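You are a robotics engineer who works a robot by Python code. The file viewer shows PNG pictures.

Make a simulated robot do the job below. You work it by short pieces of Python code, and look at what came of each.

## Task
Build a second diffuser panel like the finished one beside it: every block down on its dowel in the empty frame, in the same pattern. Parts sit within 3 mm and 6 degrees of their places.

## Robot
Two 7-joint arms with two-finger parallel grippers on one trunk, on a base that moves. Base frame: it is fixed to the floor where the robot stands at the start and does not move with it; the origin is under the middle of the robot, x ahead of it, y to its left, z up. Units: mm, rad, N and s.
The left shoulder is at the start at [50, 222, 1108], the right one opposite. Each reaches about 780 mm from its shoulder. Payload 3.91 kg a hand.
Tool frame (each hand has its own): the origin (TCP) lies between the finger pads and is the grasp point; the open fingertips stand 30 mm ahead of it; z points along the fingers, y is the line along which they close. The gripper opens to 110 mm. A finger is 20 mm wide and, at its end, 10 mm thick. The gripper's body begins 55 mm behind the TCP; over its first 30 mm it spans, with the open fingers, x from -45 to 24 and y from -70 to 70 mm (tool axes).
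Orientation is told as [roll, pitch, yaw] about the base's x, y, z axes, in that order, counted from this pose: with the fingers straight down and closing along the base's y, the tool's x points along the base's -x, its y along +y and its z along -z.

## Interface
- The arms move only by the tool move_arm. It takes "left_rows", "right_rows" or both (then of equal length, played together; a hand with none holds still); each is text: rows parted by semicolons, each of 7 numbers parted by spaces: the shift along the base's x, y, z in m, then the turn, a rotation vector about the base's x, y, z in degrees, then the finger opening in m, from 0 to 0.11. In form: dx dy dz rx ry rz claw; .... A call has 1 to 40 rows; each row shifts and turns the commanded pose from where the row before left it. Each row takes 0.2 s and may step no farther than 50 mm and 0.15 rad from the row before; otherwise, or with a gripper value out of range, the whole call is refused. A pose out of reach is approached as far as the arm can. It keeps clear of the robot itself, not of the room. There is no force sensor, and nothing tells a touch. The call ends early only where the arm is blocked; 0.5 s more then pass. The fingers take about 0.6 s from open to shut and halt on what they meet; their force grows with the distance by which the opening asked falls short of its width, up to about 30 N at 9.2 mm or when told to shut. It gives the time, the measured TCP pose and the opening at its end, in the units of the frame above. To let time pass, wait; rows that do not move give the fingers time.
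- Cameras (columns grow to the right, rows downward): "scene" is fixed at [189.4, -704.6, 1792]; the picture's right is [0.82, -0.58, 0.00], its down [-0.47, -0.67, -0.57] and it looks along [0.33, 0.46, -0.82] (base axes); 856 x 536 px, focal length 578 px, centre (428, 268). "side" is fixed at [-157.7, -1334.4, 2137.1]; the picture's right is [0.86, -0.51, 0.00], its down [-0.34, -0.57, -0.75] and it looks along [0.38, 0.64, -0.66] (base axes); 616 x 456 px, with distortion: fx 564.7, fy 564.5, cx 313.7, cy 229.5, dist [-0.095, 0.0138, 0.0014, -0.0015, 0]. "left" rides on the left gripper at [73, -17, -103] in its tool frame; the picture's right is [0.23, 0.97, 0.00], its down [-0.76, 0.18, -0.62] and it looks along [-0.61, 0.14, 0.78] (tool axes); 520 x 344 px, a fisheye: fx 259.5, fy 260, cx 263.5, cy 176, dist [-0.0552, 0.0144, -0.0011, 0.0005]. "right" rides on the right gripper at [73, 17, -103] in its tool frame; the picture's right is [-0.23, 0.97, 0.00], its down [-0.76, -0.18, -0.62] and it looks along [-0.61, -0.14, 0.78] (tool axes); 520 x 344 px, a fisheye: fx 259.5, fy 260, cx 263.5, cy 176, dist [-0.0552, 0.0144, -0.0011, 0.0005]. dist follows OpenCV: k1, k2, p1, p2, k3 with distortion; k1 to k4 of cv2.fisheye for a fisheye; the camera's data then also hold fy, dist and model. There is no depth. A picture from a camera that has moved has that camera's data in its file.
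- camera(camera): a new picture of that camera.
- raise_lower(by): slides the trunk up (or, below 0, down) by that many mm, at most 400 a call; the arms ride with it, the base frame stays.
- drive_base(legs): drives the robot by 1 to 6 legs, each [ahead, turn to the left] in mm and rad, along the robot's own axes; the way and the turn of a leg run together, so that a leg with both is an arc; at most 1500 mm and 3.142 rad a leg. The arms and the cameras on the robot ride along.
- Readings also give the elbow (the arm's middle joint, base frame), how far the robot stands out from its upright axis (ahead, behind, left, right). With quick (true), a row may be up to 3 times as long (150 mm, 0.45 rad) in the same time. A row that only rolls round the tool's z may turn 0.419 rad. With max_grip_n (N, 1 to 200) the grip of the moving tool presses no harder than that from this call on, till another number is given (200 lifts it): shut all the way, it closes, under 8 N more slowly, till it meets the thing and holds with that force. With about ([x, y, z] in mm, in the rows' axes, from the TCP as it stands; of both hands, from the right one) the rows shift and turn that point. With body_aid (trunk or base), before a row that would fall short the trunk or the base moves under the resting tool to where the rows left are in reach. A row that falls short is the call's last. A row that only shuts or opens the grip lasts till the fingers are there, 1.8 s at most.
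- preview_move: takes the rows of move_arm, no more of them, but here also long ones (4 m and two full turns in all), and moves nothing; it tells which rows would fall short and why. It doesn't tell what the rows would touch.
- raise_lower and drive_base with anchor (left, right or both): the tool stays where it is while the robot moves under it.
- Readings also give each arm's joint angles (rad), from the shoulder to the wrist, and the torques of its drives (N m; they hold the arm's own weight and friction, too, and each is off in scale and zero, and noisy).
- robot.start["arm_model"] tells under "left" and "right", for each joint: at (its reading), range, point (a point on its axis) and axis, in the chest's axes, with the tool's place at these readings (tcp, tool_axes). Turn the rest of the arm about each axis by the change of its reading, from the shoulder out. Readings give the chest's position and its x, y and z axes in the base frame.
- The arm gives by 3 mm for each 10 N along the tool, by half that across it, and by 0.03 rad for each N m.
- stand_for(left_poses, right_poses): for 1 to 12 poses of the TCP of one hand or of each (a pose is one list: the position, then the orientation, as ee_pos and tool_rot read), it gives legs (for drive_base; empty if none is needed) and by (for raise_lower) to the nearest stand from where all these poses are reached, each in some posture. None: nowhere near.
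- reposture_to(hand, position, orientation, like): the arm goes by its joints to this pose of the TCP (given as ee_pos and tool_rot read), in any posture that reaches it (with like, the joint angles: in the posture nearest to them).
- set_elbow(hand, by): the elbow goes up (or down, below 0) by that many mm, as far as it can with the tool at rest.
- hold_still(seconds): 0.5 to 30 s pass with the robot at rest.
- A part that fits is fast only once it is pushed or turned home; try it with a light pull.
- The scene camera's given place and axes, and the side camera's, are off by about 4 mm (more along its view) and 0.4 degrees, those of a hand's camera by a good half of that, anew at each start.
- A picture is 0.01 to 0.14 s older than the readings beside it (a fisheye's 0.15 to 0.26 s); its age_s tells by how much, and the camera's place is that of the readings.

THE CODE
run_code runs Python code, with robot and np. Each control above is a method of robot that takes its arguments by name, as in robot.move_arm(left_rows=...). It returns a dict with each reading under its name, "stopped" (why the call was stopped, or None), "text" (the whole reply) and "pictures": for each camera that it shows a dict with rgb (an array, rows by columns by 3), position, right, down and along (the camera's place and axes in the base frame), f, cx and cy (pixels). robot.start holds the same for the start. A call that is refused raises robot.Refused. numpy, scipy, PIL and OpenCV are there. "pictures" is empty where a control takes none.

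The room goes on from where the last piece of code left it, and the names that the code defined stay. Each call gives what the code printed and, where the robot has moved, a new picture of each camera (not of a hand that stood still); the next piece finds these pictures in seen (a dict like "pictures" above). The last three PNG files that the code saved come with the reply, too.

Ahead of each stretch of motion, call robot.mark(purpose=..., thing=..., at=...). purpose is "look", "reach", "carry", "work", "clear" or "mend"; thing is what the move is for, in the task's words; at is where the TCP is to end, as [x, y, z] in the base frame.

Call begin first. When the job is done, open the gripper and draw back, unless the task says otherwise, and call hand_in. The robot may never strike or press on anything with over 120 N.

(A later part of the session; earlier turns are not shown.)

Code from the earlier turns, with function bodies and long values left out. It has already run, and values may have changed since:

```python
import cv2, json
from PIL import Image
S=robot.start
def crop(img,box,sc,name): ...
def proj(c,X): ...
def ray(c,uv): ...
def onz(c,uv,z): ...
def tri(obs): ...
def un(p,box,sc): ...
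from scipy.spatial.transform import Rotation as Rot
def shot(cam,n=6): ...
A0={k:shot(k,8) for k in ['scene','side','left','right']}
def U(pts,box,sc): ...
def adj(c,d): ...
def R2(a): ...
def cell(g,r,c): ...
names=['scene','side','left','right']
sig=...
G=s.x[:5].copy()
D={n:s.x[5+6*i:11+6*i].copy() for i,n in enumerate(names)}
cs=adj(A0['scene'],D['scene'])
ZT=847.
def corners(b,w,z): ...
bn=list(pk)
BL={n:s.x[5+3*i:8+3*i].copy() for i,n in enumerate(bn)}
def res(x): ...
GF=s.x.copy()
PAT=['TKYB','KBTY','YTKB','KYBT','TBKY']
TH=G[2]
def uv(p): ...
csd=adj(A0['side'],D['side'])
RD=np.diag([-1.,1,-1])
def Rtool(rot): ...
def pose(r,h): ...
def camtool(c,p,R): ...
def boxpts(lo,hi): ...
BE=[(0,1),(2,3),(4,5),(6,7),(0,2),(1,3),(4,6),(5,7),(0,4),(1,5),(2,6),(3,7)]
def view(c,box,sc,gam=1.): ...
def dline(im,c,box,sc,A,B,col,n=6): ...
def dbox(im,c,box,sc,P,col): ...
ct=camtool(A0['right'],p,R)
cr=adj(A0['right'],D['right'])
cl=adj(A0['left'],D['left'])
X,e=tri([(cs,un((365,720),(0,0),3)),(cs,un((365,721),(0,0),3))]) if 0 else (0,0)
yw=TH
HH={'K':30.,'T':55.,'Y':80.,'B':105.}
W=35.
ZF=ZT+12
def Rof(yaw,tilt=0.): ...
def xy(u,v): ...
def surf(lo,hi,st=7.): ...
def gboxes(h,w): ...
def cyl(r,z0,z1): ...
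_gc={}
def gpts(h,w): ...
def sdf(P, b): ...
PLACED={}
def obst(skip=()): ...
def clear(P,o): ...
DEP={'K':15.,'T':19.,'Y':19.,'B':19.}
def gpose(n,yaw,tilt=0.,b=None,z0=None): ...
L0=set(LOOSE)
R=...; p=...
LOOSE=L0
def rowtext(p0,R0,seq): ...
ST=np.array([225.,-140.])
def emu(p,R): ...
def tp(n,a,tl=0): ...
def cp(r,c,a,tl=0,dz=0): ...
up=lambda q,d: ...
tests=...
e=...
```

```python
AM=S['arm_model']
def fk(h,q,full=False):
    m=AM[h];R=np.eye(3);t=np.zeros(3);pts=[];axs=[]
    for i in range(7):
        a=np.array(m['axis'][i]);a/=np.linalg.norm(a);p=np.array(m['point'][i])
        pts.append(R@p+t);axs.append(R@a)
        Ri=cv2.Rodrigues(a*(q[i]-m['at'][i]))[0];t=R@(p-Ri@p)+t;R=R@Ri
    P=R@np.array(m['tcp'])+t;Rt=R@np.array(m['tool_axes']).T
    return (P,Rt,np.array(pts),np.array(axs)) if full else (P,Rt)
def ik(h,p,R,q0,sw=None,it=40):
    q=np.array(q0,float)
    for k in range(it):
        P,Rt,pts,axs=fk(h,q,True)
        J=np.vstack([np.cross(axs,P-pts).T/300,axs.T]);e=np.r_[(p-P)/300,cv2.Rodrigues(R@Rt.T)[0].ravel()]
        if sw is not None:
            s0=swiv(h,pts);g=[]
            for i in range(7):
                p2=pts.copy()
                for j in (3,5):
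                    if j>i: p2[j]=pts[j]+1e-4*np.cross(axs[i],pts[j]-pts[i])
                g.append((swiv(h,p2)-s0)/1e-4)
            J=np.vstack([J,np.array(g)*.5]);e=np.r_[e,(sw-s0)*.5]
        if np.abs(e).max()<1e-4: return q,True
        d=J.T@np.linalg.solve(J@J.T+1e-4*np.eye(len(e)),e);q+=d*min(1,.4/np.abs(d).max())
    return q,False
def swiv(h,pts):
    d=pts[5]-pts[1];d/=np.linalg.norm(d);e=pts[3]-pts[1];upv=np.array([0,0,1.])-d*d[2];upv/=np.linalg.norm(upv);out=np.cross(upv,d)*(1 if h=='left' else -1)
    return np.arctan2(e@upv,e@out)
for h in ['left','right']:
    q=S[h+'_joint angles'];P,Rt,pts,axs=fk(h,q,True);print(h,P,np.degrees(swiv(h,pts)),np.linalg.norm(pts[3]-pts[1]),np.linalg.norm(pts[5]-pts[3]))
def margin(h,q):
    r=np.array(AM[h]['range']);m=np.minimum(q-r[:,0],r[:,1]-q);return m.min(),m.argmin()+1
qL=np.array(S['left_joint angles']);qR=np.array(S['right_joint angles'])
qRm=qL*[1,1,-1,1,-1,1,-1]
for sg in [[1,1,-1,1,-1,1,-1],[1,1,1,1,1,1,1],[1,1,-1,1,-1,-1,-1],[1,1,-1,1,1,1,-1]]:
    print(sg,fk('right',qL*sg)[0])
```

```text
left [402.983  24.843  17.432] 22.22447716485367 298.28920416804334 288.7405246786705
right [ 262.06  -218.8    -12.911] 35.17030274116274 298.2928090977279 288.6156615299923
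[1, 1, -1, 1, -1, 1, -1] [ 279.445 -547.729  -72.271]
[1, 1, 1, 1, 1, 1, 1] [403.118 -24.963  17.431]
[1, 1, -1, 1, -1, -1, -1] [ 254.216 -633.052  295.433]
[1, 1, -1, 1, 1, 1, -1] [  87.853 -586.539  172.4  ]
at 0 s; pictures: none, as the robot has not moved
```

```python
def tochest(p,R,st,hd,zc):
    Rz=Rot.from_euler('z',-TH-hd).as_matrix();return Rz@(p-np.r_[xy(*st),zc]),Rz@R
tk={'left':{'K1':tp('K1',38,15),'K1v':tp('K1',-52),'K2':tp('K2',28),'K3':tp('K3',71),'B4':tp('B4',-17,10),'B4u':up(tp('B4',-17,10),130),'B2':tp('B2',4),'B3':tp('B3',17),'B1':tp('B1',19),'T2':tp('T2',0),'c00':cp(0,0,0),'c10':cp(1,0,0),'c20':cp(2,0,0),'c41u':cp(4,1,0,0,120),'c11u':cp(1,1,0,0,120),'c43':cp(4,3,0)},
'right':{'K5':tp('K5',79),'T5':tp('T5',-11,10),'T4':tp('T4',1),'B5':tp('B5',44),'c30':cp(3,0,90),'c40':cp(4,0,0),'c33':cp(3,3,0,10)}}
for st,hd,zc in [((225,-140),0,1107),((210,-120),0,1207)]:
    print(st,hd,zc)
    for h in tk:
        for n,(p,R) in tk[h].items():
            pc,Rc=tochest(p,R,st,hd,zc);o=[];q=qL.copy()
            for sw in (0,20,40,60):
                q,ok=ik(h,pc,Rc,q,np.radians(sw));m=margin(h,q);e=fk(h,q,True)[2][3]
                o.append('%s m%.2f j%d v%4.0f'%('ok' if ok else 'NO',m[0],m[1],st[1]+(R2(hd)@e[:2])[1]))
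            print(' ',h[0],n.ljust(5),' | '.join(o),np.round(q,1))
```

```text
(225, -140) 0 1107
  l K1    ok m-2.32 j3 v 342 | ok m-1.98 j3 v 342 | ok m-1.71 j3 v 325 | ok m-1.56 j3 v 294 [ 3.3  0.7 -4.1  2.3  1.5 -0.4  1.1]
  l K1v   ok m-2.30 j3 v 361 | ok m-1.83 j3 v 358 | ok m-1.53 j3 v 338 | ok m-1.42 j3 v 304 [ 3.2  0.8 -4.   2.1  2.2 -0.6 -1. ]
  l K2    ok m0.48 j6 v 365 | ok m0.15 j3 v 357 | ok m-0.34 j3 v 333 | ok m-0.63 j3 v 294 [ 2.4  0.8 -3.2  1.5  2.4 -0.9  0.3]
  l K3    ok m0.48 j6 v 310 | ok m0.50 j3 v 303 | ok m0.05 j3 v 282 | ok m-0.31 j3 v 250 [ 2.1  0.6 -2.9  1.1  2.5 -1.   1.2]
  l B4    ok m0.52 j6 v 311 | ok m0.43 j3 v 305 | ok m-0.00 j3 v 289 | ok m-0.37 j3 v 266 [ 2.1  0.7 -2.9  0.8  2.7 -1.2 -0.7]
  l B4u   ok m0.28 j6 v 269 | ok m0.36 j6 v 264 | ok m-0.01 j3 v 255 | ok m-0.37 j3 v 242 [ 2.2  0.6 -2.9  0.5  2.8 -1.5 -0.7]
  l B2    ok m-0.99 j3 v 379 | ok m-0.74 j3 v 357 | ok m-0.77 j3 v 307 | ok m-0.84 j3 v 236 [ 3.2  0.5 -3.4  2.5  2.3 -0.7  0.5]
  l B3    ok m-0.06 j4 v 368 | ok m-0.08 j3 v 349 | ok m-0.37 j3 v 300 | ok m-0.52 j3 v 225 [ 3.1  0.5 -3.1  2.6  2.3 -0.7  1. ]
  l B1    ok m-1.54 j3 v 379 | ok m-1.03 j3 v 361 | ok m-1.01 j3 v 324 | ok m-1.07 j3 v 271 [ 3.1  0.7 -3.6  2.   2.4 -0.8  0.2]
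  l T2    ok m0.44 j6 v 136 | ok m0.62 j2 v 127 | ok m0.34 j3 v 103 | ok m0.04 j3 v  65 [ 2.1 -0.  -2.5  1.2  2.5 -1.   0.7]
  l c00   ok m-0.01 j4 v 316 | ok m-0.01 j4 v 301 | ok m-0.01 j4 v 255 | ok m-0.12 j3 v 186 [ 2.7  0.4 -2.7  2.5  2.1 -0.6  1.3]
  l c10   ok m0.03 j4 v 278 | ok m0.03 j4 v 261 | ok m0.03 j4 v 216 | ok m0.01 j3 v 149 [ 2.5  0.3 -2.6  2.5  1.9 -0.6  1.5]
  l c20   ok m0.11 j4 v 236 | ok m0.11 j4 v 229 | ok m0.11 j4 v 196 | ok m0.11 j4 v 140 [ 2.6  0.2 -2.4  2.4  2.3 -0.7  1.4]
  l c41u  ok m0.16 j6 v 150 | ok m0.42 j6 v 164 | ok m0.47 j5 v 155 | ok m0.21 j5 v 124 [ 2.7  0.2 -2.1  1.9  2.7 -1.2  1.2]
  l c11u  ok m0.18 j6 v 264 | ok m0.38 j4 v 267 | ok m0.25 j1 v 242 | ok m-0.01 j1 v 191 [ 3.   0.4 -2.5  2.1  2.7 -1.2  0.9]
  l c43   ok m0.39 j6 v 162 | ok m0.66 j4 v 154 | ok m0.45 j3 v 125 | ok m0.21 j3 v  77 [ 2.4  0.  -2.4  1.9  2.4 -0.9  1.1]
  r K5    ok m0.06 j4 v-543 | ok m0.06 j4 v-524 | ok m0.06 j4 v-479 | ok m0.04 j3 v-412 [ 2.5  0.2 -2.5  2.5  1.9 -0.5  0.2]
  r T5    ok m0.55 j6 v-526 | ok m0.57 j3 v-516 | ok m0.19 j3 v-486 | ok m-0.14 j3 v-441 [ 2.2  0.3 -2.7  1.4  2.3 -0.8  0.7]
  r T4    ok m0.44 j6 v-383 | ok m0.51 j2 v-375 | ok m0.37 j3 v-352 | ok m0.07 j3 v-318 [ 2.  -0.1 -2.5  1.1  2.5 -1.1  0.7]
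  r B5    ok m-0.02 j4 v-620 | ok m-0.02 j4 v-606 | ok m-0.04 j3 v-561 | ok m-0.25 j3 v-490 [ 2.9  0.5 -2.8  2.5  2.3 -0.7  0.2]
  r c30   ok m0.46 j6 v-360 | ok m0.42 j2 v-349 | ok m0.33 j2 v-322 | ok m0.19 j2 v-283 [ 2.4 -0.2 -2.2  2.   2.3 -0.7  0.1]
  r c40   ok m0.37 j4 v-399 | ok m0.37 j4 v-391 | ok m0.37 j4 v-364 | ok m0.32 j2 v-322 [ 2.4 -0.1 -2.2  2.1  2.3 -0.7  1.6]
  r c33   ok m0.41 j6 v-374 | ok m0.48 j2 v-366 | ok m0.39 j2 v-340 | ok m0.24 j2 v-299 [ 2.3 -0.2 -2.2  1.8  2.2 -0.8  1.5]
(210, -120) 0 1207
  l K1    ok m0.21 j3 v 366 | ok m0.26 j4 v 388 | ok m0.26 j4 v 389 | ok m0.26 j4 v 369 [-0.2  2.1 -0.8  2.2  0.8 -0.5  1.8]
  l K1v   ok m0.17 j3 v 382 | ok m0.45 j4 v 396 | ok m0.45 j4 v 390 | ok m0.45 j4 v 365 [-0.3  2.1 -0.6  2.1  1.7 -0.5 -0.6]
  l K2    ok m0.64 j6 v 369 | ok m0.56 j3 v 368 | ok m-0.03 j3 v 349 | ok m-0.40 j3 v 315 [ 2.   0.8 -3.   1.4  2.3 -0.7  0.4]
  l K3    ok m0.64 j6 v 301 | ok m0.64 j3 v 298 | ok m0.21 j3 v 282 | ok m-0.17 j3 v 256 [ 1.8  0.6 -2.7  0.9  2.5 -0.9  1.2]
  l B4    ok m0.69 j6 v 318 | ok m0.59 j3 v 314 | ok m0.16 j3 v 302 | ok m-0.23 j3 v 281 [ 1.9  0.7 -2.8  0.8  2.7 -1.  -0.6]
  l B4u   ok m0.47 j6 v 315 | ok m0.44 j3 v 308 | ok m0.02 j3 v 293 | ok m-0.34 j3 v 271 [ 2.1  0.6 -2.9  0.7  2.7 -1.2 -0.6]
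  l B2    ok m0.06 j4 v 396 | ok m-0.31 j3 v 387 | ok m-0.54 j3 v 348 | ok m-0.66 j3 v 284 [ 2.6  0.7 -3.2  2.5  1.6 -0.5  1.1]
  l B3    ok m0.00 j4 v 376 | ok m-0.00 j4 v 359 | ok m-0.19 j3 v 312 | ok m-0.39 j3 v 240 [ 2.5  0.5 -3.   2.5  1.5 -0.5  1.7]
  l B1    ok m-0.09 j3 v 399 | ok m0.50 j4 v 395 | ok m0.50 j4 v 369 | ok m0.24 j2 v 323 [-0.4  2.3 -0.3  2.   2.1 -0.6  0.5]
  l T2    ok m0.52 j2 v 116 | ok m0.48 j2 v 107 | ok m0.28 j3 v  85 | ok m-0.02 j3 v  53 [ 1.8 -0.1 -2.6  1.   2.5 -1.   0.7]
  l c00   ok m0.13 j4 v 313 | ok m0.13 j4 v 287 | ok m0.07 j3 v 235 | ok m-0.13 j3 v 161 [ 2.2  0.2 -2.7  2.4  1.4 -0.5  1.9]
  l c10   ok m0.21 j4 v 273 | ok m0.21 j4 v 243 | ok m0.13 j3 v 188 | ok m-0.06 j3 v 116 [ 2.1  0.1 -2.6  2.3  1.4 -0.5  2. ]
  l c20   ok m0.22 j4 v 236 | ok m0.22 j4 v 211 | ok m0.22 j4 v 163 | ok m0.09 j3 v  99 [ 2.3  0.  -2.5  2.3  1.8 -0.5  1.8]
  l c41u  ok m0.32 j6 v 161 | ok m0.53 j4 v 162 | ok m0.53 j4 v 141 | ok m0.37 j3 v 102 [ 2.5  0.1 -2.2  2.   2.5 -0.9  1.3]
  l c11u  ok m0.29 j4 v 275 | ok m0.29 j4 v 270 | ok m0.29 j4 v 238 | ok m0.10 j3 v 182 [ 2.7  0.3 -2.5  2.2  2.5 -0.9  1. ]
  l c43   ok m0.54 j6 v 159 | ok m0.60 j2 v 142 | ok m0.35 j3 v 106 | ok m0.12 j3 v  56 [ 2.1 -0.1 -2.4  1.7  2.3 -0.7  1.2]
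  r K5    ok m0.19 j4 v-539 | ok m0.19 j4 v-509 | ok m0.07 j3 v-454 | ok m-0.13 j3 v-380 [ 2.1  0.2 -2.7  2.3  1.3 -0.5  0.7]
  r T5    ok m0.73 j6 v-497 | ok m0.58 j3 v-488 | ok m0.20 j3 v-462 | ok m-0.14 j3 v-421 [ 1.9  0.3 -2.7  1.2  2.3 -0.7  0.7]
  r T4    ok m0.53 j2 v-361 | ok m0.49 j2 v-351 | ok m0.28 j3 v-328 | ok m-0.02 j3 v-295 [ 1.8 -0.1 -2.6  1.   2.5 -0.9  0.7]
  r B5    ok m0.03 j4 v-610 | ok m0.03 j4 v-593 | ok m-0.15 j3 v-546 | ok m-0.35 j3 v-474 [ 2.5  0.5 -2.9  2.5  1.6 -0.5  0.7]
  r c30   ok m0.53 j2 v-361 | ok m0.43 j2 v-333 | ok m0.28 j2 v-290 | ok m0.09 j2 v-237 [ 2.1 -0.3 -2.4  2.   1.9 -0.5  0.3]
  r c40   ok m0.41 j4 v-402 | ok m0.41 j4 v-375 | ok m0.34 j3 v-330 | ok m0.17 j3 v-273 [ 2.2 -0.2 -2.4  2.1  1.9 -0.5  1.8]
  r c33   ok m0.56 j2 v-371 | ok m0.49 j2 v-350 | ok m0.35 j3 v-313 | ok m0.14 j3 v-263 [ 2.1 -0.2 -2.4  1.8  1.9 -0.6  1.7]
at 0 s; pictures: none, as the robot has not moved
```

```python
Z={h:fk(h,np.zeros(7),True) for h in AM}
for h in Z: print(h,Z[h][0],'\n',Z[h][1],'\n',Z[h][2],'\n',Z[h][3])
```

```text
left [  49.98   222.386 -775.672] 
 [[-1. -0.  0.]
 [-0.  1. -0.]
 [-0. -0. -1.]] 
 [[  50.     157.8      0.   ]
 [  50.     222.2      0.   ]
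 [  49.975  222.276  -89.261]
 [  70.     222.296 -297.621]
 [  50.039  222.323 -389.771]
 [  50.007  222.319 -585.672]
 [  49.986  222.384 -640.672]] 
 [[ 0. -1.  0.]
 [ 1.  0.  0.]
 [-0.  0.  1.]
 [ 0. -1.  0.]
 [-0. -0.  1.]
 [ 0. -1.  0.]
 [-0.  0.  1.]]
right [  50.033 -222.32  -775.546] 
 [[-1.  0. -0.]
 [ 0.  1. -0.]
 [ 0. -0. -1.]] 
 [[  50.    -157.8      0.   ]
 [  50.    -222.2      0.   ]
 [  49.979 -222.195  -89.315]
 [  69.987 -222.175 -297.623]
 [  49.976 -222.149 -389.712]
 [  50.006 -222.188 -585.546]
 [  49.954 -222.236 -640.546]] 
 [[ 0. -1.  0.]
 [-1.  0.  0.]
 [-0.  0. -1.]
 [-0. -1. -0.]
 [-0. -0. -1.]
 [-0. -1.  0.]
 [-0. -0. -1.]]
at 0 s; pictures: none, as the robot has not moved
```

```python
RNG=np.array(AM['left']['range'])
SW=np.radians(np.arange(-70,71,5.))
def aik(h,p,R,sw=SW,br=0):
    p=np.array(p,float);R=np.array(R,float)
    if h=='right':
        M=np.diag([1.,-1,1]);p=M@p;R=M@R@M
    sh=np.array([50,222.2,0.]);w=p-R[:,2]*190-sh;d=np.linalg.norm(w)
    e0=np.array([20,0,-297.6]);f0=np.array([-20,0,-288.]);a,b=np.linalg.norm(e0),np.linalg.norm(f0)
    cs_=(d*d-a*a-b*b)/(2*a*b)
    if abs(cs_)>=1: return None
    q4=np.arccos(cs_)+np.arctan2(20,297.6)+np.arctan2(20,288.)
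    R4=Rot.from_euler('y',-q4).as_matrix();w0=e0+R4@f0;n0=w0/d;p0=e0-n0*(e0@n0);rho=np.linalg.norm(p0);p0/=rho
    n=w/d;upv=np.array([0,0,1.])-n*n[2];upv/=np.linalg.norm(upv);out=np.cross(upv,n)
    pe=np.cos(sw)[:,None]*out+np.sin(sw)[:,None]*upv
    A=np.stack([np.tile(n,(len(sw),1)),pe,np.cross(n,pe)],2);B=np.stack([n0,p0,np.cross(n0,p0)],1)
    Rs=A@B.T;E=Rot.from_matrix(Rs).as_euler('YXZ');q1,q2,q3=-E[:,0],E[:,1],E[:,2]
    if br: q1=q1+np.pi;q2=np.pi-q2;q3=q3+np.pi
    q1=(q1+2.2)%(2*np.pi)-2.2;q3=(q3+np.pi)%(2*np.pi)-np.pi
    Rw=np.transpose(Rs@R4,(0,2,1))@R@RD.T;E=Rot.from_matrix(Rw).as_euler('ZYZ')
    el=sh+Rs@e0
    if h=='right': el[:,1]*=-1
    return np.c_[q1,q2,q3,np.full(len(sw),q4),E[:,0],-E[:,1],E[:,2]],el
def mg(Q): return np.minimum(Q-RNG[:,0],RNG[:,1]-Q)
Q,el=aik('left',*fk('left',qL),sw=np.radians([22.22]));print(Q,el)
tk['left'].pop('K1v',None)
tk['left'].update({'K1u':up(tp('K1',38,15),110),'B1u':up(tp('B1',19),130),'B2u':up(tp('B2',4),130),'B3u':up(tp('B3',17),130)})
tk['right'].update({'B5u':up(tp('B5',44),130),'T5u':up(tp('T5',-11,10),100)})
out=[]
import itertools,warnings;warnings.filterwarnings('ignore')
for u0,v0,hd,zc in itertools.product([170,190,210,230,250],[-160,-130,-100,-70],[-5,0,5,10,15,20],[1107,1170,1230]):
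    ws=(9,'');hd_=np.radians(hd)
    for h in tk:
        for n,(p,R) in tk[h].items():
            r=aik(h,*tochest(p,R,(u0,v0),hd_,zc))
            if r is None: ws=(-9,n);break
            Q,el=r;m=mg(Q).min(1);m=np.minimum(m,Q[:,3]-.35)
            if h=='left': m=np.where(v0+el[:,:2]@R2(hd_)[1]>372,-1,m)
            ws=min(ws,(m.max(),n))
    out.append((round(ws[0],2),ws[1],u0,v0,hd,zc))
for o in sorted(out,reverse=True)[:25]: print(o)
```

```text
[[ 2.199  0.284 -1.7    1.508  2.166 -1.665  1.213]] [[287.157 286.579 169.05 ]]
(np.float64(0.01), 'B3u', 210, -160, 0, 1230)
(np.float64(-0.04), 'B2u', 190, -130, -5, 1230)
(np.float64(-0.05), 'B3u', 210, -160, -5, 1230)
(np.float64(-0.06), 'B3u', 230, -160, 0, 1230)
(np.float64(-0.07), 'B3', 210, -160, -5, 1170)
(np.float64(-0.08), 'B4u', 210, -160, 0, 1170)
(np.float64(-0.08), 'B3', 230, -160, 0, 1170)
(np.float64(-0.08), 'B1u', 210, -130, -5, 1230)
(np.float64(-0.09), 'B5u', 230, -160, 5, 1230)
(np.float64(-0.12), 'B5', 230, -160, 5, 1170)
(np.float64(-0.12), 'B3u', 250, -160, 0, 1230)
(np.float64(-0.12), 'B3u', 230, -160, -5, 1230)
(np.float64(-0.12), 'B2u', 210, -130, 0, 1230)
(np.float64(-0.13), 'B3u', 230, -130, -5, 1230)
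(np.float64(-0.13), 'B2u', 230, -130, 0, 1230)
(np.float64(-0.14), 'B3u', 250, -130, 0, 1230)
(np.float64(-0.14), 'B3', 230, -160, -5, 1170)
(np.float64(-0.15), 'B3', 250, -160, 0, 1170)
(np.float64(-0.15), 'B1u', 210, -130, 5, 1230)
(np.float64(-0.15), 'B1u', 190, -130, 0, 1230)
(np.float64(-0.16), 'B5u', 250, -160, 5, 1230)
(np.float64(-0.16), 'B1u', 230, -130, 5, 1230)
(np.float64(-0.17), 'B5u', 250, -130, 5, 1230)
(np.float64(-0.17), 'B5u', 230, -130, 10, 1230)
(np.float64(-0.17), 'B5', 250, -160, 5, 1107)
at 0 s; pictures: none, as the robot has not moved
```

```python
def both(q,d): return [q,up(q,d)]
opts={'K1':[('left',both(tp('K1',a,t),100)) for a,t in [(38,15),(-52,0)]],
'K2':[('left',both(tp('K2',28,t),90)) for t in (0,)],
'K3':[('left',both(tp('K3',71,t),90)) for t in (0,10)],
'K4':[('left',both(tp('K4',-24,t),90)) for t in (0,10)],
'K5':[('right',both(tp('K5',79),50))],
'T5':[('right',both(tp('T5',-11,t),130)) for t in (10,15,20)],
'T4':[(h,both(tp('T4',1,t),70)) for t in (0,10,15) for h in AM],
'T2':[(h,both(tp('T2',1,t),70)) for t in (0,10,15) for h in AM],
'B4':[('left',both(tp('B4',-17,t),40)) for t in (10,15,20)],
'B1':[('left',both(tp('B1',19,t),110)) for t in (0,)],
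'B2':[('left',both(tp('B2',4,t),110)) for t in (0,)],
'B3':[('left',both(tp('B3',17,t),110)) for t in (0,)],
'B5':[(h,both(tp('B5',44,t),110)) for t in (0,) for h in AM],
'c00':[('left',both(cp(0,0,0),60))],'c10':[('left',both(cp(1,0,0),60))],'c41':[('left',both(cp(4,1,0),100))]}
def rate(st,hd,zc,verb=False):
    ws=[];hd_=np.radians(hd);evm=0
    for n,ops in opts.items():
        best=(-9,0,0)
        for i,(h,ps) in enumerate(ops):
            mm=9;ev=0
            for p,R in ps:
                r=aik(h,*tochest(p,R,st,hd_,zc))
                if r is None: mm=-9;break
                Q,el=r;m=np.minimum(mg(Q).min(1),Q[:,3]-.35);mm=min(mm,m.max())
                if h=='left':
                    v=st[1]+el[:,:2]@R2(hd_)[1]+55*np.cos(SW)+50*np.abs(np.sin(SW));ok=m>=min(m.max()*.5,m.max())
                    ev=max(ev,v[ok].max())
            best=max(best,(mm,i,ev))
        ws.append((round(float(best[0]),2),n));evm=max(evm,best[2])
        if verb: print(n,np.round(best,2))
    return min(ws),round(evm)
out=[]
for u0,v0,hd,zc in itertools.product([150,170,190,210],[-220,-190,-160,-130],[-10,-5,0,5,10],[1107,1170,1230]):
    w,e=rate((u0,v0),hd,zc);out.append((w,e,u0,v0,hd,zc))
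for o in [o for o in sorted(out,reverse=True) if o[1]<440][:25]: print(o)
```

```text
((0.08, 'B3'), 418, 170, -160, -5, 1230)
((0.07, 'B3'), 425, 190, -160, 0, 1170)
((0.07, 'B3'), 423, 190, -160, 0, 1230)
((0.07, 'B2'), 420, 170, -160, -5, 1170)
((0.06, 'B1'), 424, 190, -160, 0, 1107)
((0.04, 'B3'), 389, 190, -190, -5, 1230)
((0.03, 'B3'), 394, 210, -190, 0, 1230)
((0.02, 'B3'), 412, 170, -160, -10, 1230)
((0.02, 'B3'), 396, 210, -190, 0, 1170)
((0.02, 'B1'), 414, 150, -160, -10, 1170)
((0.02, 'B1'), 393, 190, -190, -5, 1170)
((0.01, 'B3'), 418, 190, -160, -5, 1230)
((-0.0, 'B3'), 424, 210, -160, 0, 1230)
((-0.0, 'B3'), 423, 190, -160, -5, 1170)
((-0.0, 'B2'), 416, 170, -160, -10, 1170)
((-0.0, 'B2'), 386, 170, -190, -10, 1170)
((-0.01, 'B3'), 426, 210, -160, 0, 1170)
((-0.02, 'B5'), 427, 210, -160, 5, 1230)
((-0.02, 'B5'), 427, 210, -160, 5, 1107)
((-0.02, 'B5'), 426, 210, -160, 5, 1170)
((-0.02, 'B4'), 424, 190, -160, 5, 1170)
((-0.02, 'B4'), 411, 150, -160, -10, 1230)
((-0.02, 'B4'), 358, 210, -220, -5, 1230)
((-0.02, 'B3'), 381, 190, -190, -10, 1230)
((-0.03, 'B4'), 396, 210, -190, 5, 1170)
at 0 s; pictures: none, as the robot has not moved
```

```python
def show(h,pR,st,hd,zc,br=0):
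    r=aik(h,*tochest(*pR,st,np.radians(hd),zc),br=br)
    if r is None: return 'far'
    Q,el=r;M=mg(Q);m=M.min(1);i=m.argmax();ok=m>0.05
    v=st[1]+el[:,:2]@R2(np.radians(hd))[1]+55*np.cos(SW)+50*np.abs(np.sin(SW))
    return 'm%.2f j%d sw%3.0f %s q4 %.2f ev %.0f'%(m[i],M[i].argmin()+1,np.degrees(SW[i]),np.degrees(SW[ok][[0,-1]]).round() if ok.any() else '--',Q[0,3],v[ok].max() if ok.any() else v[i])
for st,hd,zc in [((200,-160),0,1230),((110,-140),0,1230)]:
    print(st,hd,zc)
    for n,ops in opts.items():
        for h,ps in ops: print(' ',n,h[0],' || '.join(show(h,q,st,hd,zc) for q in ps))
```

```text
(200, -160) 0 1230
  K1 l m0.44 j4 sw-35 [-70.  70.] q4 2.07 ev 409 || m0.31 j4 sw-25 [-45. -15.] q4 2.20 ev 385
  K1 l m0.47 j6 sw-15 [-50.   5.] q4 1.87 ev 406 || m0.29 j6 sw-15 [-30.  70.] q4 1.99 ev 405
  K2 l m0.82 j6 sw 15 [-70.  40.] q4 1.15 ev 390 || m0.63 j6 sw 10 [-50.  30.] q4 1.27 ev 398
  K3 l m0.58 j4 sw-20 [-70.  50.] q4 0.61 ev 306 || m0.64 j6 sw 15 [-70.  45.] q4 0.81 ev 328
  K3 l m0.79 j6 sw 10 [-70.  45.] q4 0.87 ev 322 || m0.68 j3 sw 15 [-70.  40.] q4 1.02 ev 338
  K4 l m0.77 j6 sw 10 [-70.  45.] q4 1.10 ev 313 || m0.66 j3 sw 15 [-50.  40.] q4 1.23 ev 327
  K4 l m0.91 j6 sw  5 [-70.  40.] q4 1.29 ev 343 || m0.76 j3 sw 10 [-70.  35.] q4 1.40 ev 354
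  K5 r m0.33 j4 sw-20 [-45.  45.] q4 2.19 ev -356 || m0.24 j4 sw-20 [-35.  50.] q4 2.27 ev -354
  T5 r m0.81 j6 sw  5 [-70.  50.] q4 1.12 ev -348 || m0.69 j3 sw 15 [-55.  50.] q4 1.23 ev -379
  T5 r m0.85 j6 sw  5 [-70.  45.] q4 1.23 ev -352 || m0.70 j6 sw 10 [-65.  50.] q4 1.34 ev -364
  T5 r m0.86 j3 sw  5 [-70.  45.] q4 1.32 ev -355 || m0.74 j6 sw 10 [-70.  45.] q4 1.44 ev -356
  T4 l m0.41 j2 sw -5 [-70.  50.] q4 0.82 ev 111 || m0.46 j2 sw -5 [-70.  55.] q4 0.93 ev 123
  T4 r m0.34 j2 sw -5 [-70.  50.] q4 0.74 ev -234 || m0.39 j2 sw -5 [-70.  55.] q4 0.87 ev -235
  T4 l m0.52 j2 sw -5 [-70.  55.] q4 1.10 ev 142 || m0.55 j2 sw -5 [-70.  55.] q4 1.19 ev 150
  T4 r m0.46 j2 sw -5 [-70.  55.] q4 1.04 ev -246 || m0.49 j2 sw -5 [-70.  60.] q4 1.13 ev -248
  T4 l m0.55 j2 sw -5 [-70.  55.] q4 1.20 ev 153 || m0.58 j2 sw -5 [-70.  55.] q4 1.29 ev 160
  T4 r m0.50 j2 sw-10 [-70.  55.] q4 1.15 ev -250 || m0.53 j2 sw -5 [-70.  60.] q4 1.24 ev -253
  T2 l m0.59 j2 sw -5 [-70.  50.] q4 0.96 ev 163 || m0.62 j6 sw 10 [-65.  55.] q4 1.06 ev 173
  T2 r far || m0.05 j2 sw -5 [-10.   5.] q4 0.36 ev -198
  T2 l m0.69 j2 sw -5 [-70.  50.] q4 1.21 ev 192 || m0.71 j2 sw 10 [-70.  55.] q4 1.30 ev 200
  T2 r m0.20 j2 sw-10 [-65.  50.] q4 0.70 ev -196 || m0.25 j2 sw -5 [-65.  60.] q4 0.83 ev -199
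  T2 l m0.73 j2 sw -5 [-70.  50.] q4 1.31 ev 203 || m0.75 j2 sw 10 [-70.  55.] q4 1.39 ev 211
  T2 r m0.26 j2 sw-10 [-70.  55.] q4 0.85 ev -198 || m0.30 j2 sw -5 [-70.  60.] q4 0.96 ev -205
  B4 l far || m0.27 j4 sw-70 [-70.  50.] q4 0.31 ev 309
  B4 l m0.46 j4 sw-70 [-70.  50.] q4 0.49 ev 333 || m0.53 j4 sw-35 [-70.  45.] q4 0.57 ev 340
  B4 l m0.62 j4 sw-45 [-70.  45.] q4 0.65 ev 353 || m0.68 j4 sw-20 [-70.  40.] q4 0.71 ev 358
  B1 l m0.55 j6 sw  0 [-35.   5.] q4 1.86 ev 419 || m0.24 j6 sw-10 [-20. -10.] q4 1.89 ev 424
  B2 l m0.17 j4 sw-20 [-30.   5.] q4 2.35 ev 418 || m0.13 j4 sw-15 [-20.  -5.] q4 2.38 ev 422
  B3 l m0.07 j4 sw-30 [-30.  15.] q4 2.44 ev 410 || m0.04 j4 sw-20 -- q4 2.48 ev 406
  B5 l m0.08 j2 sw-15 [-35.   5.] q4 1.43 ev 19 || m0.07 j2 sw  5 [-10.  25.] q4 1.46 ev 14
  B5 r m0.11 j4 sw-25 [-30.  35.] q4 2.41 ev -489 || m0.07 j4 sw-15 [-20.  40.] q4 2.44 ev -490
  c00 l m0.16 j4 sw-30 [-35.  30.] q4 2.35 ev 365 || m0.09 j4 sw-25 [-25.  35.] q4 2.43 ev 368
  c10 l m0.23 j4 sw-25 [-40.  35.] q4 2.28 ev 337 || m0.14 j4 sw-25 [-30.  40.] q4 2.38 ev 338
  c41 l m0.45 j4 sw -5 [-30.  65.] q4 2.06 ev 229 || m0.43 j4 sw  5 [-20.  70.] q4 2.08 ev 227
(110, -140) 0 1230
  K1 l m0.62 j4 sw-15 [-70.  15.] q4 1.90 ev 445 || m0.49 j4 sw-10 [-45.   0.] q4 2.02 ev 435
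  K1 l m0.84 j4 sw 15 [-55.  25.] q4 1.67 ev 446 || m0.51 j6 sw  0 [-35.   5.] q4 1.78 ev 439
  K2 l m0.44 j4 sw-70 [-70.  55.] q4 0.48 ev 326 || m0.63 j6 sw 15 [-70.  45.] q4 0.72 ev 353
  K3 l far || far
  K3 l far || far
  K4 l far || m0.19 j4 sw-70 [-70.  50.] q4 0.23 ev 211
  K4 l m0.55 j4 sw-70 [-70.  50.] q4 0.58 ev 264 || m0.76 j4 sw 10 [-70.  45.] q4 0.79 ev 290
  K5 r m0.61 j4 sw  0 [-50.  45.] q4 1.91 ev -365 || m0.53 j4 sw  0 [-35.  45.] q4 1.98 ev -375
  T5 r far || far
  T5 r far || m0.54 j4 sw-25 [-70.  50.] q4 0.57 ev -309
  T5 r m0.55 j4 sw-50 [-70.  50.] q4 0.58 ev -308 || m0.75 j2 sw  5 [-70.  50.] q4 0.79 ev -318
  T4 l far || far
  T4 r far || far
  T4 l far || far
  T4 r far || far
  T4 l far || m0.19 j2 sw -5 [-70.  50.] q4 0.40 ev 68
  T4 r m0.19 j2 sw -5 [-70.  50.] q4 0.31 ev -195 || m0.31 j2 sw  0 [-70.  55.] q4 0.57 ev -212
  T2 l far || far
  T2 r far || far
  T2 l far || m0.29 j2 sw  0 [-70.  50.] q4 0.38 ev 99
  T2 r far || far
  T2 l m0.34 j2 sw -5 [-70.  50.] q4 0.49 ev 113 || m0.43 j2 sw  0 [-70.  55.] q4 0.68 ev 135
  T2 r far || far
  B4 l far || far
  B4 l far || far
  B4 l far || far
  B1 l m0.68 j6 sw 10 [-40.  25.] q4 1.57 ev 428 || m0.45 j6 sw  5 [-25.  15.] q4 1.60 ev 428
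  B2 l m0.46 j4 sw -5 [-35.  25.] q4 2.05 ev 421 || m0.43 j4 sw  5 [-20.  15.] q4 2.08 ev 422
  B3 l m0.40 j4 sw-10 [-30.  30.] q4 2.11 ev 398 || m0.37 j4 sw  0 [-20.  30.] q4 2.15 ev 400
  B5 l m-0.02 j2 sw-10 -- q4 0.99 ev 6 || m-0.01 j2 sw  5 -- q4 1.02 ev 4
  B5 r m0.44 j4 sw -5 [-35.  35.] q4 2.08 ev -471 || m0.41 j4 sw  5 [-20.  40.] q4 2.11 ev -463
  c00 l m0.50 j4 sw -5 [-40.  40.] q4 2.01 ev 348 || m0.44 j4 sw -5 [-30.  40.] q4 2.07 ev 352
  c10 l m0.57 j4 sw -5 [-45.  45.] q4 1.95 ev 320 || m0.49 j4 sw  0 [-35.  45.] q4 2.02 ev 324
  c41 l m0.67 j2 sw 15 [-35.  60.] q4 1.68 ev 217 || m0.65 j3 sw 25 [-25.  70.] q4 1.69 ev 217
at 0 s; pictures: none, as the robot has not moved
```

```python
ST=np.array([200.,-160.]);tgt=xy(*ST)
a=np.arctan2(tgt[1],tgt[0]);legs=[[0,float(a)],[float(np.hypot(*tgt)),0],[0,float(TH-a)]];print(legs)
robot.mark(purpose='reach',thing='blocks and empty frame on the table',at=[float(v) for v in np.r_[xy(603,-135),1126]])
r=robot.drive_base(legs=legs);print(r['text'])
LAST=r
```

```text
[[0, -1.0517165571438787], [256.12496949731394, 0], [0, 0.6747409422235525]]
clock: 6.5
left_ee_pos: [496.3, -362.8, 1126.7]
left_tool_rot: [0.001, 0.0, -0.41]
left_gripper_width: 109.8
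left_joint angles: [2.197, 0.284, -1.698, 1.506, 2.164, -1.667, 1.213]
left_joint torques: [13.61, 0.82, 5.01, -3.31, -0.3, -0.08, 0.08]
left_elbow: [496.8, -77.3, 1276.9]
right_ee_pos: [267.6, -530.6, 1094.8]
right_tool_rot: [0.001, 0.0, -0.413]
right_gripper_width: 110.1
right_joint angles: [-0.019, 2.316, 0.576, 2.302, -0.689, 1.403, -2.253]
right_joint torques: [4.97, 4.11, 2.29, -3.78, -0.02, 0.06, -0.01]
right_elbow: [7.2, -650.6, 1316.6]
trunk travel left (down, up): [-350.0, 132.0]
robot x, y, heading: [118.3, -224.8, -0.412]
stands out: [448.0, 293.0, 348.0, 504.0]
chest position: [116.6, -224.2, 1107.7]
chest axes: [[0.9161, -0.4009, 0.0], [0.4009, 0.9161, 0.0002], [-0.0001, -0.0002, 1.0]]
at 7 s; pictures: scene, right, left, side
```

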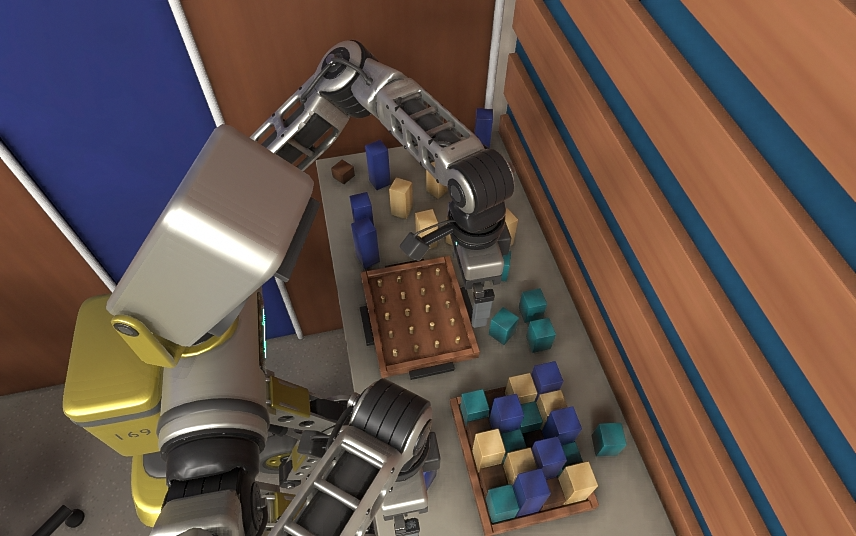

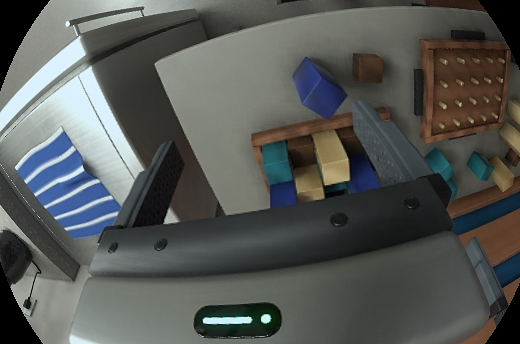

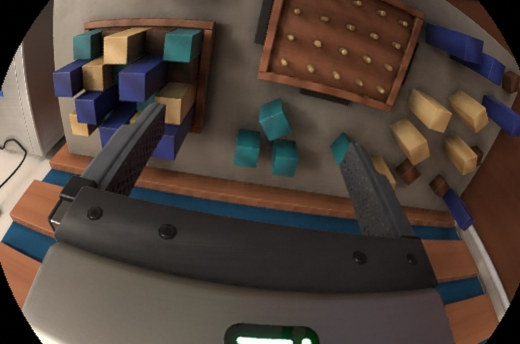

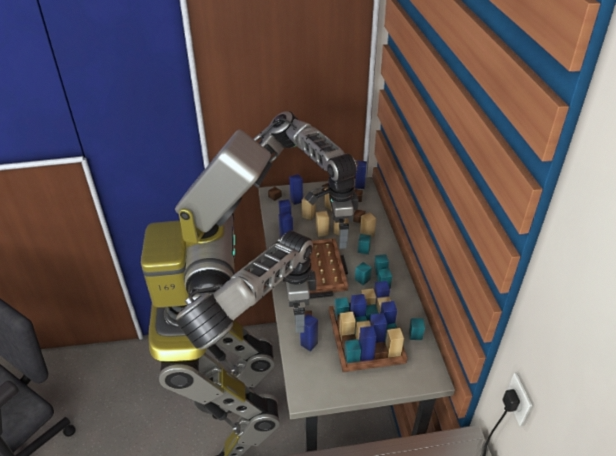

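```python
from scipy.ndimage import map_coordinates, gaussian_filter
NOM={'left':np.array([73.,-17,-103]),'right':np.array([73.,17,-103])}
def camM(c):
    M=np.stack([c['right'],c['down'],c['along']],1);u,_,vt=np.linalg.svd(M);return u@vt
p,R=pose(S,'left');ML=R.T@camM(A0['left']);p,R=pose(S,'right');MR=R.T@camM(A0['right'])
Mm=np.diag([1.,-1,1]);Mx=np.diag([-1.,1,1]);u_,_,vt_=np.linalg.svd(ML+Mm@MR@Mx);ML=u_@vt_;MR=Mm@ML@Mx
MNOM={'left':ML,'right':MR}
# parameters
PR={'zt':847.,'w':35.,'hK':30.,'hT':55.,'hY':80.,'hB':105.,'gx':G[0],'gy':G[1],'ga':G[2],'pitch':38.,'fl':12.,'rim':23.,'inx':77.,'iny':96.,'rw':11.,'dr':3.2,'drt':2.8,'dh':29.5,'fx':GF[0],'fy':GF[1],'fa':GF[2]}
for n in bn: PR[n+'x'],PR[n+'y'],PR[n+'a']=BL[n]
for n in names:
    for i in range(6): PR['m%s%d'%(n,i)]=D[n][i]
VIEWS=[]
def addview(cam,c,r=None,held=None):
    v={'cam':cam,'c':c,'id':len(VIEWS),'loose':{n:n for n in LOOSE},'placed':dict(PLACED),'held':held,'r':r}
    if cam in AM:
        Rc=camM(c)@MNOM[cam].T;pc=c['position']-Rc@NOM[cam];p,R=pose(r,cam)
        v['p']=(pc+p)/2;v['R']=(Rot.from_matrix([Rc,R]).mean()).as_matrix();v['dp']=p-pc;v['w']=r[cam+'_gripper_width']
        for i in range(6): PR['v%d_%d'%(v['id'],i)]=0.
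    v['img']=c.get('rgbf',c['rgb'].astype(np.float32)).astype(np.float32)
    VIEWS.append(v);return v
def rod(v): return cv2.Rodrigues(np.asarray(v,float))[0]
def vtool(v,P):
    d=np.array([P['v%d_%d'%(v['id'],i)] for i in range(6)]);return v['p']+d[:3],rod(d[3:])@v['R']
def vcam(v,P):
    m=np.array([P['m%s%d'%(v['cam'],i)] for i in range(6)]);c=dict(v['c'])
    if v['cam'] in AM:
        p,R=vtool(v,P);M=R@MNOM[v['cam']];pos=p+R@NOM[v['cam']]
    else: M=camM(v['c']);pos=v['c']['position']
    c['position']=pos+M@m[:3];M=M@rod(m[3:]);c['right'],c['down'],c['along']=M.T;return c
def Rz(a): c,s=np.cos(a),np.sin(a);return np.array([[c,-s,0],[s,c,0],[0,0,1.]])
def gcell(P,r,c,f='g'): return np.array([P[f+'x'],P[f+'y']])+R2(P[f+'a'])@np.array([c-1.5,2-r])*P['pitch']
def obj(name,P,v):
    "origin, axes, half sizes; local coordinates run from -1 to 1"
    k=name[0];zt=P['zt'];hw=P['w']/2
    if k=='L':
        n=name[1:];h=P['h'+n[0]];return np.array([P[n+'x'],P[n+'y'],zt+h/2]),Rz(P[n+'a']),np.array([hw,hw,h/2])
    if k in 'FP':
        r,c=int(name[1]),int(name[2]);h=P['h'+PAT[r][c]];f='f' if k=='F' else 'g'
        o=np.r_[gcell(P,r,c,f),zt+P['fl']+h/2];a=P[f+'a']
        if k=='P': o=o+[P.get(name+'x',0),P.get(name+'y',0),P.get(name+'z',0)];a+=P.get(name+'a',0)
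        return o,Rz(a),np.array([hw,hw,h/2])
    if k=='R': # rim bars: R g/f 0..3
        f=name[1];i=int(name[2]);R=Rz(P[f+'a']);s=1 if i%2 else -1;ix,iy,rw=P['inx'],P['iny'],P['rw']
        if i<2: o=[s*(ix+rw/2),0,P['rim']/2];hs=[rw/2,iy+rw,P['rim']/2]
        else: o=[0,s*(iy+rw/2),P['rim']/2];hs=[ix+rw,rw/2,P['rim']/2]
        return np.array([P[f+'x'],P[f+'y'],zt])+R@o,R,np.array(hs)
    if k in 'DE':
        r,c=int(name[1]),int(name[2]);h=P['dh']-P['fl'];rr=P['dr'] if k=='D' else P['drt']
        return np.r_[gcell(P,r,c),zt+P['fl']+h/2],np.eye(3),np.array([rr,rr,h/2])
    if k=='H': # held: tool frame offsets of the centre of the block's top
        n=name[1:];h=P['h'+n[0]];p,R=vtool(v,P);Rb=R@rod([P[name+'rx'],P[name+'ry'],P[name+'rz']])@RD
        return p+R@np.array([P[name+'x'],P[name+'y'],P[name+'z']])-Rb[:,2]*h/2,Rb,np.array([hw,hw,h/2])
def vobjs(v):
    o=['L'+n for n in v['loose']]+['F%d%d'%(r,c) for r in range(5) for c in range(4)]+['P%d%d'%k for k in v['placed']]+['R%s%d'%(f,i) for f in 'gf' for i in range(4)]
    o+=['D%d%d'%(r,c) for r in range(5) for c in range(4) if (r,c) not in v['placed']]
    if v['held']: o.append('H'+v['held'])
    return o
def hit(C,X,o,R,hs):
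    a=(C-o)@R;d=(X-C)@R;d=np.where(np.abs(d)<1e-9,1e-9,d);t1=(-hs-a)/d;t2=(hs-a)/d
    tn=np.minimum(t1,t2).max(1);tf=np.maximum(t1,t2).min(1);L=np.linalg.norm(X-C,axis=1)
    return (tn<tf)&(tf>0)&(tn<1-2.5/L)
def robotboxes(v,P):
    o=[];r=v['r']
    for h in AM:
        own=h==v['cam'];p,R=vtool(v,P) if own else pose(r,h);w=r[h+'_gripper_width']
        bs=gboxes(h,w)[:5] if own else gboxes(h,w)+[((-60,-60,-235),(60,60,-112))]
        for lo,hi in bs:
            lo,hi=np.array(lo,float),np.array(hi,float);o.append((p+R@((lo+hi)/2),R,(hi-lo)/2+(1.2 if own else 6)))
        if not own:
            e=np.array(r[h+'_elbow']);Rc=np.array(r['chest axes']).T;s=np.array(r['chest position'])+Rc@[50,222 if h=='left' else -222,0]
            for a,b in [(s,e),(e,p-R[:,2]*190)]:
                d=b-a;L=np.linalg.norm(d);d=d/L;x=np.cross(d,[0,0,1.]);x/=np.linalg.norm(x)
                o.append(((a+b)/2,np.stack([d,x,np.cross(d,x)],1),np.array([L/2+55,65,65])))
    return o
CORN=boxpts((-1,-1,-1),(1,1,1))
def samples(v,P,step=2.5,only=None):
    c=vcam(v,P);C=c['position'];ns=vobjs(v);ob={n:obj(n,P,v) for n in ns};out=[]
    for n in ns:
        if only and not only(n): continue
        o,R,hs=ob[n];a=(C-o)@R
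        if (o-C)@c['along']<0.25*np.linalg.norm(o-C) and n[0]!='R': continue
        if n[0]=='D':
            d=a[:2]/np.linalg.norm(a[:2]);t=np.array([-d[1],d[0]]);L=np.linalg.norm(np.diff(proj(c,[o-[0,0,hs[2]],o+[0,0,hs[2]]]),axis=0))
            if np.linalg.norm(a)>520: continue
            if L>4:
                for s in (-1,1):
                    for z in np.linspace(-.3,.6,int(np.clip(L/3,1,5))): out.append((n,np.r_[s*t,z],np.array([0,0,1.])))
            for ph in (-.8,0,.8):
                e=-d*np.cos(ph)+t*np.sin(ph);out.append(('E'+n[1:],np.r_[e,1],np.array([-e[1],e[0],0])))
            continue
        for i,j in BE:
            A,B=CORN[i],CORN[j];ax=np.argmax(np.abs(A-B));oth=[k for k in range(3) if k!=ax]
            f=[A[k]*a[k]-hs[k] for k in oth]
            if max(f)<=0: continue
            if n[0]=='R' and (A[2]<0 or ax==2 or hs[ax]<20): continue
            if n[0] in 'FP' and ax!=2 and A[2]<0: continue
            # skip inner edges next to a face seen nearly edge-on
            if min(f)>0:
                mid=(A+B)/2;wd=[]
                for k in oth:
                    m2=mid.copy();m2[k]*=-1;q=proj(c,o+(np.array([mid,m2,A,B])*hs)@R.T);tt=q[3]-q[2];tt/=np.linalg.norm(tt)+1e-9;e=q[1]-q[0];wd.append(abs(e[0]*tt[1]-e[1]*tt[0]))
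                if min(wd)<3: continue
            q=proj(c,o+(np.array([A,B])*hs)@R.T);L=np.linalg.norm(q[1]-q[0])
            if L<6: continue
            m=min(.3,max(2.5/L,.14 if n[0]=='R' and 0 else .06))
            for s in np.linspace(m,1-m,int(np.clip(L/step,2,40))): out.append((n,A+(B-A)*s,(B-A)/2))
    for n in {s[0] for s in out}-set(ob): ob[n]=obj(n,P,v)
    if not out: return None
    N=np.array([s[0] for s in out]);Lc=np.array([s[1] for s in out])
    X=np.array([ob[n][0]+ob[n][1]@(l*ob[n][2]) for n,l,t in out]);T=np.array([ob[n][1]@t for n,l,t in out])
    q=proj(c,X);t=proj(c,X+T*.5)-q;t/=np.linalg.norm(t,axis=1)[:,None]+1e-12;nn=np.c_[-t[:,1],t[:,0]]
    H_,W_=v['img'].shape[:2];ok=(q[:,0]>5)&(q[:,0]<W_-6)&(q[:,1]>5)&(q[:,1]<H_-6)
    if v['cam'] in AM: ok&=np.hypot(q[:,0]-c['cx'],q[:,1]-c['cy'])<250
    key=np.array([('D'+n[1:]) if n[0]=='E' else n for n in N])
    for n in ns:
        o,R,hs=ob[n];g=0.0012*np.linalg.norm(o-C)*(1 if n[0]!='R' else 0)+.3*(n[0]!='R');g=g*(2.5 if v['cam'] in AM else 1.3)
        ok&=~(hit(C,X,o,R,hs+min(g,1.6))&(key!=n))
    for o,R,hs in robotboxes(v,P): ok&=~hit(C,X,o,R,hs)
    return N[ok],Lc[ok],q[ok],nn[ok]
def measure(v,P,rng=2.5,only=None,thr=4.):
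    s=samples(v,P,only=only)
    if s is None or len(s[0])==0: v['m']=None;return
    N,Lc,q,nn=s;ds=np.arange(-rng-2,rng+2.01,.25);t=np.c_[nn[:,1],-nn[:,0]]
    if 'sm' not in v: v['sm']=[gaussian_filter(v['img'][...,k],.5) for k in range(3)]
    pr=0
    for k in (-1,0,1):
        pts=q[:,None]+ds[None,:,None]*nn[:,None]+k*t[:,None]*np.where(np.char.startswith(N,'E'),.3,1.)[:,None,None]
        pr=pr+np.stack([map_coordinates(ch,[pts[...,1],pts[...,0]],order=1,mode='nearest') for ch in v['sm']],-1)/3
    g=np.linalg.norm(pr[:,4:]-pr[:,:-4],axis=2);dd=ds[2:-2]
    pk_=np.zeros_like(g,bool);pk_[:,1:-1]=(g[:,1:-1]>=g[:,:-2])&(g[:,1:-1]>g[:,2:]);pk_&=np.abs(dd)<=rng
    sc=np.where(pk_,g*np.exp(-.5*(dd/(rng*.7))**2),0);i=sc.argmax(1);ar=np.arange(len(i));gm=g[ar,i];ok=(sc.max(1)>0)&(gm>thr)
    w=np.where(np.abs(dd[None]-dd[i][:,None])<=1.01,np.maximum(g-.6*gm[:,None],0),0);off=(w*dd).sum(1)/(w.sum(1)+1e-9)
    m={'N':N[ok],'L':Lc[ok],'q':(q+off[:,None]*nn)[ok],'n':nn[ok],'s':np.sqrt(.3**2+(2.5/gm[ok])**2)}
    m['u'],m['ix']=np.unique(m['N'],return_inverse=True);v['m']=m
def vres(v,P):
    m=v['m']
    if m is None or len(m['N'])==0: return np.zeros(0)
    ob=[obj(n,P,v) for n in m['u']];O=np.array([o[0] for o in ob])[m['ix']];A=np.array([o[1]*o[2] for o in ob])[m['ix']]
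    X=O+np.einsum('nij,nj->ni',A,m['L'])
    return ((proj(vcam(v,P),X)-m['q'])*m['n']).sum(1)/m['s']
class Rec(dict):
    def __getitem__(s,k): s.seen.add(k);return dict.__getitem__(s,k)
    def get(s,k,d=None): s.seen.add(k);return dict.get(s,k,d)
def isang(k): return k[-1]=='a' or k[-2:] in('rx','ry','rz') or (k[0] in 'mv' and k[-1] in '345')
def solve(vs,free,prior,it=4,wt=.5):
    free=list(free);ix={k:i for i,k in enumerate(free)}
    for _ in range(it):
        Hs=np.zeros((len(free),)*2);b=np.zeros(len(free))
        for v in vs:
            P=Rec(PR);P.seen=set();r=vres(v,P)
            if len(r)==0: continue
            ks=[k for k in free if k in P.seen];J=[];P=dict(PR)
            for k in ks:
                e=1e-5 if isang(k) else 1e-3;P[k]+=e;J.append((vres(v,P)-r)/e);P[k]=PR[k]
            if not ks: continue
            J=np.array(J).T;w=wt**2/(1+(r/1.3)**2);ii=[ix[k] for k in ks]
            Hs[np.ix_(ii,ii)]+=J.T@(J*w[:,None]);b[ii]-=J.T@(w*r)
        for k in free:
            mu,sg=prior.get(k,(PR[k],.05 if isang(k) else 5.));Hs[ix[k],ix[k]]+=1/sg**2;b[ix[k]]+=(mu-PR[k])/sg**2
        d=np.linalg.solve(Hs,b)
        for k in free: PR[k]+=d[ix[k]]
    return dict(zip(free,np.sqrt(np.diag(np.linalg.inv(Hs)))))
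PRI={}
for n in names:
    for i in range(6): PRI['m%s%d'%(n,i)]=(0,sig[n][i])
def vkeys(v):
    ks=['v%d_%d'%(v['id'],i) for i in range(6)] if v['cam'] in AM else []
    for i,k in enumerate(ks): PRI[k]=(0,.9 if i<3 else .0012)
    return ks
def overlay(v,box=None,sc=3,gam=.7,pts=True):
    c=vcam(v,PR);box=box or (0,0,v['img'].shape[1],v['img'].shape[0]);im=view(c,box,sc,gam)
    s=samples(v,PR,step=2.)
    for q in s[2]: cv2.circle(im,tuple(np.round(((q-box[:2]+.5)*sc-.5)*16).astype(int)),16,(0,255,0),-1,cv2.LINE_AA,4)
    return im
def save(im,n='a.png'): Image.fromarray(im).save(n)
for k in names: addview(k,A0[k],S)
for k in AM: addview(k,shot(k,4),LAST)
print([v.get('dp') for v in VIEWS])
save(overlay(VIEWS[4]),'a.png');save(overlay(VIEWS[5]),'b.png');save(overlay(VIEWS[0],(310,90,650,536),3),'c.png')
```

```text
[None, None, array([ 0.043, -1.132,  2.792]), array([ 1.191,  0.617, -0.209]), array([-0.278, -0.594,  2.632]), array([ 0.151, -0.704,  0.186])]
at 7 s; pictures: a.png, b.png, c.png
```

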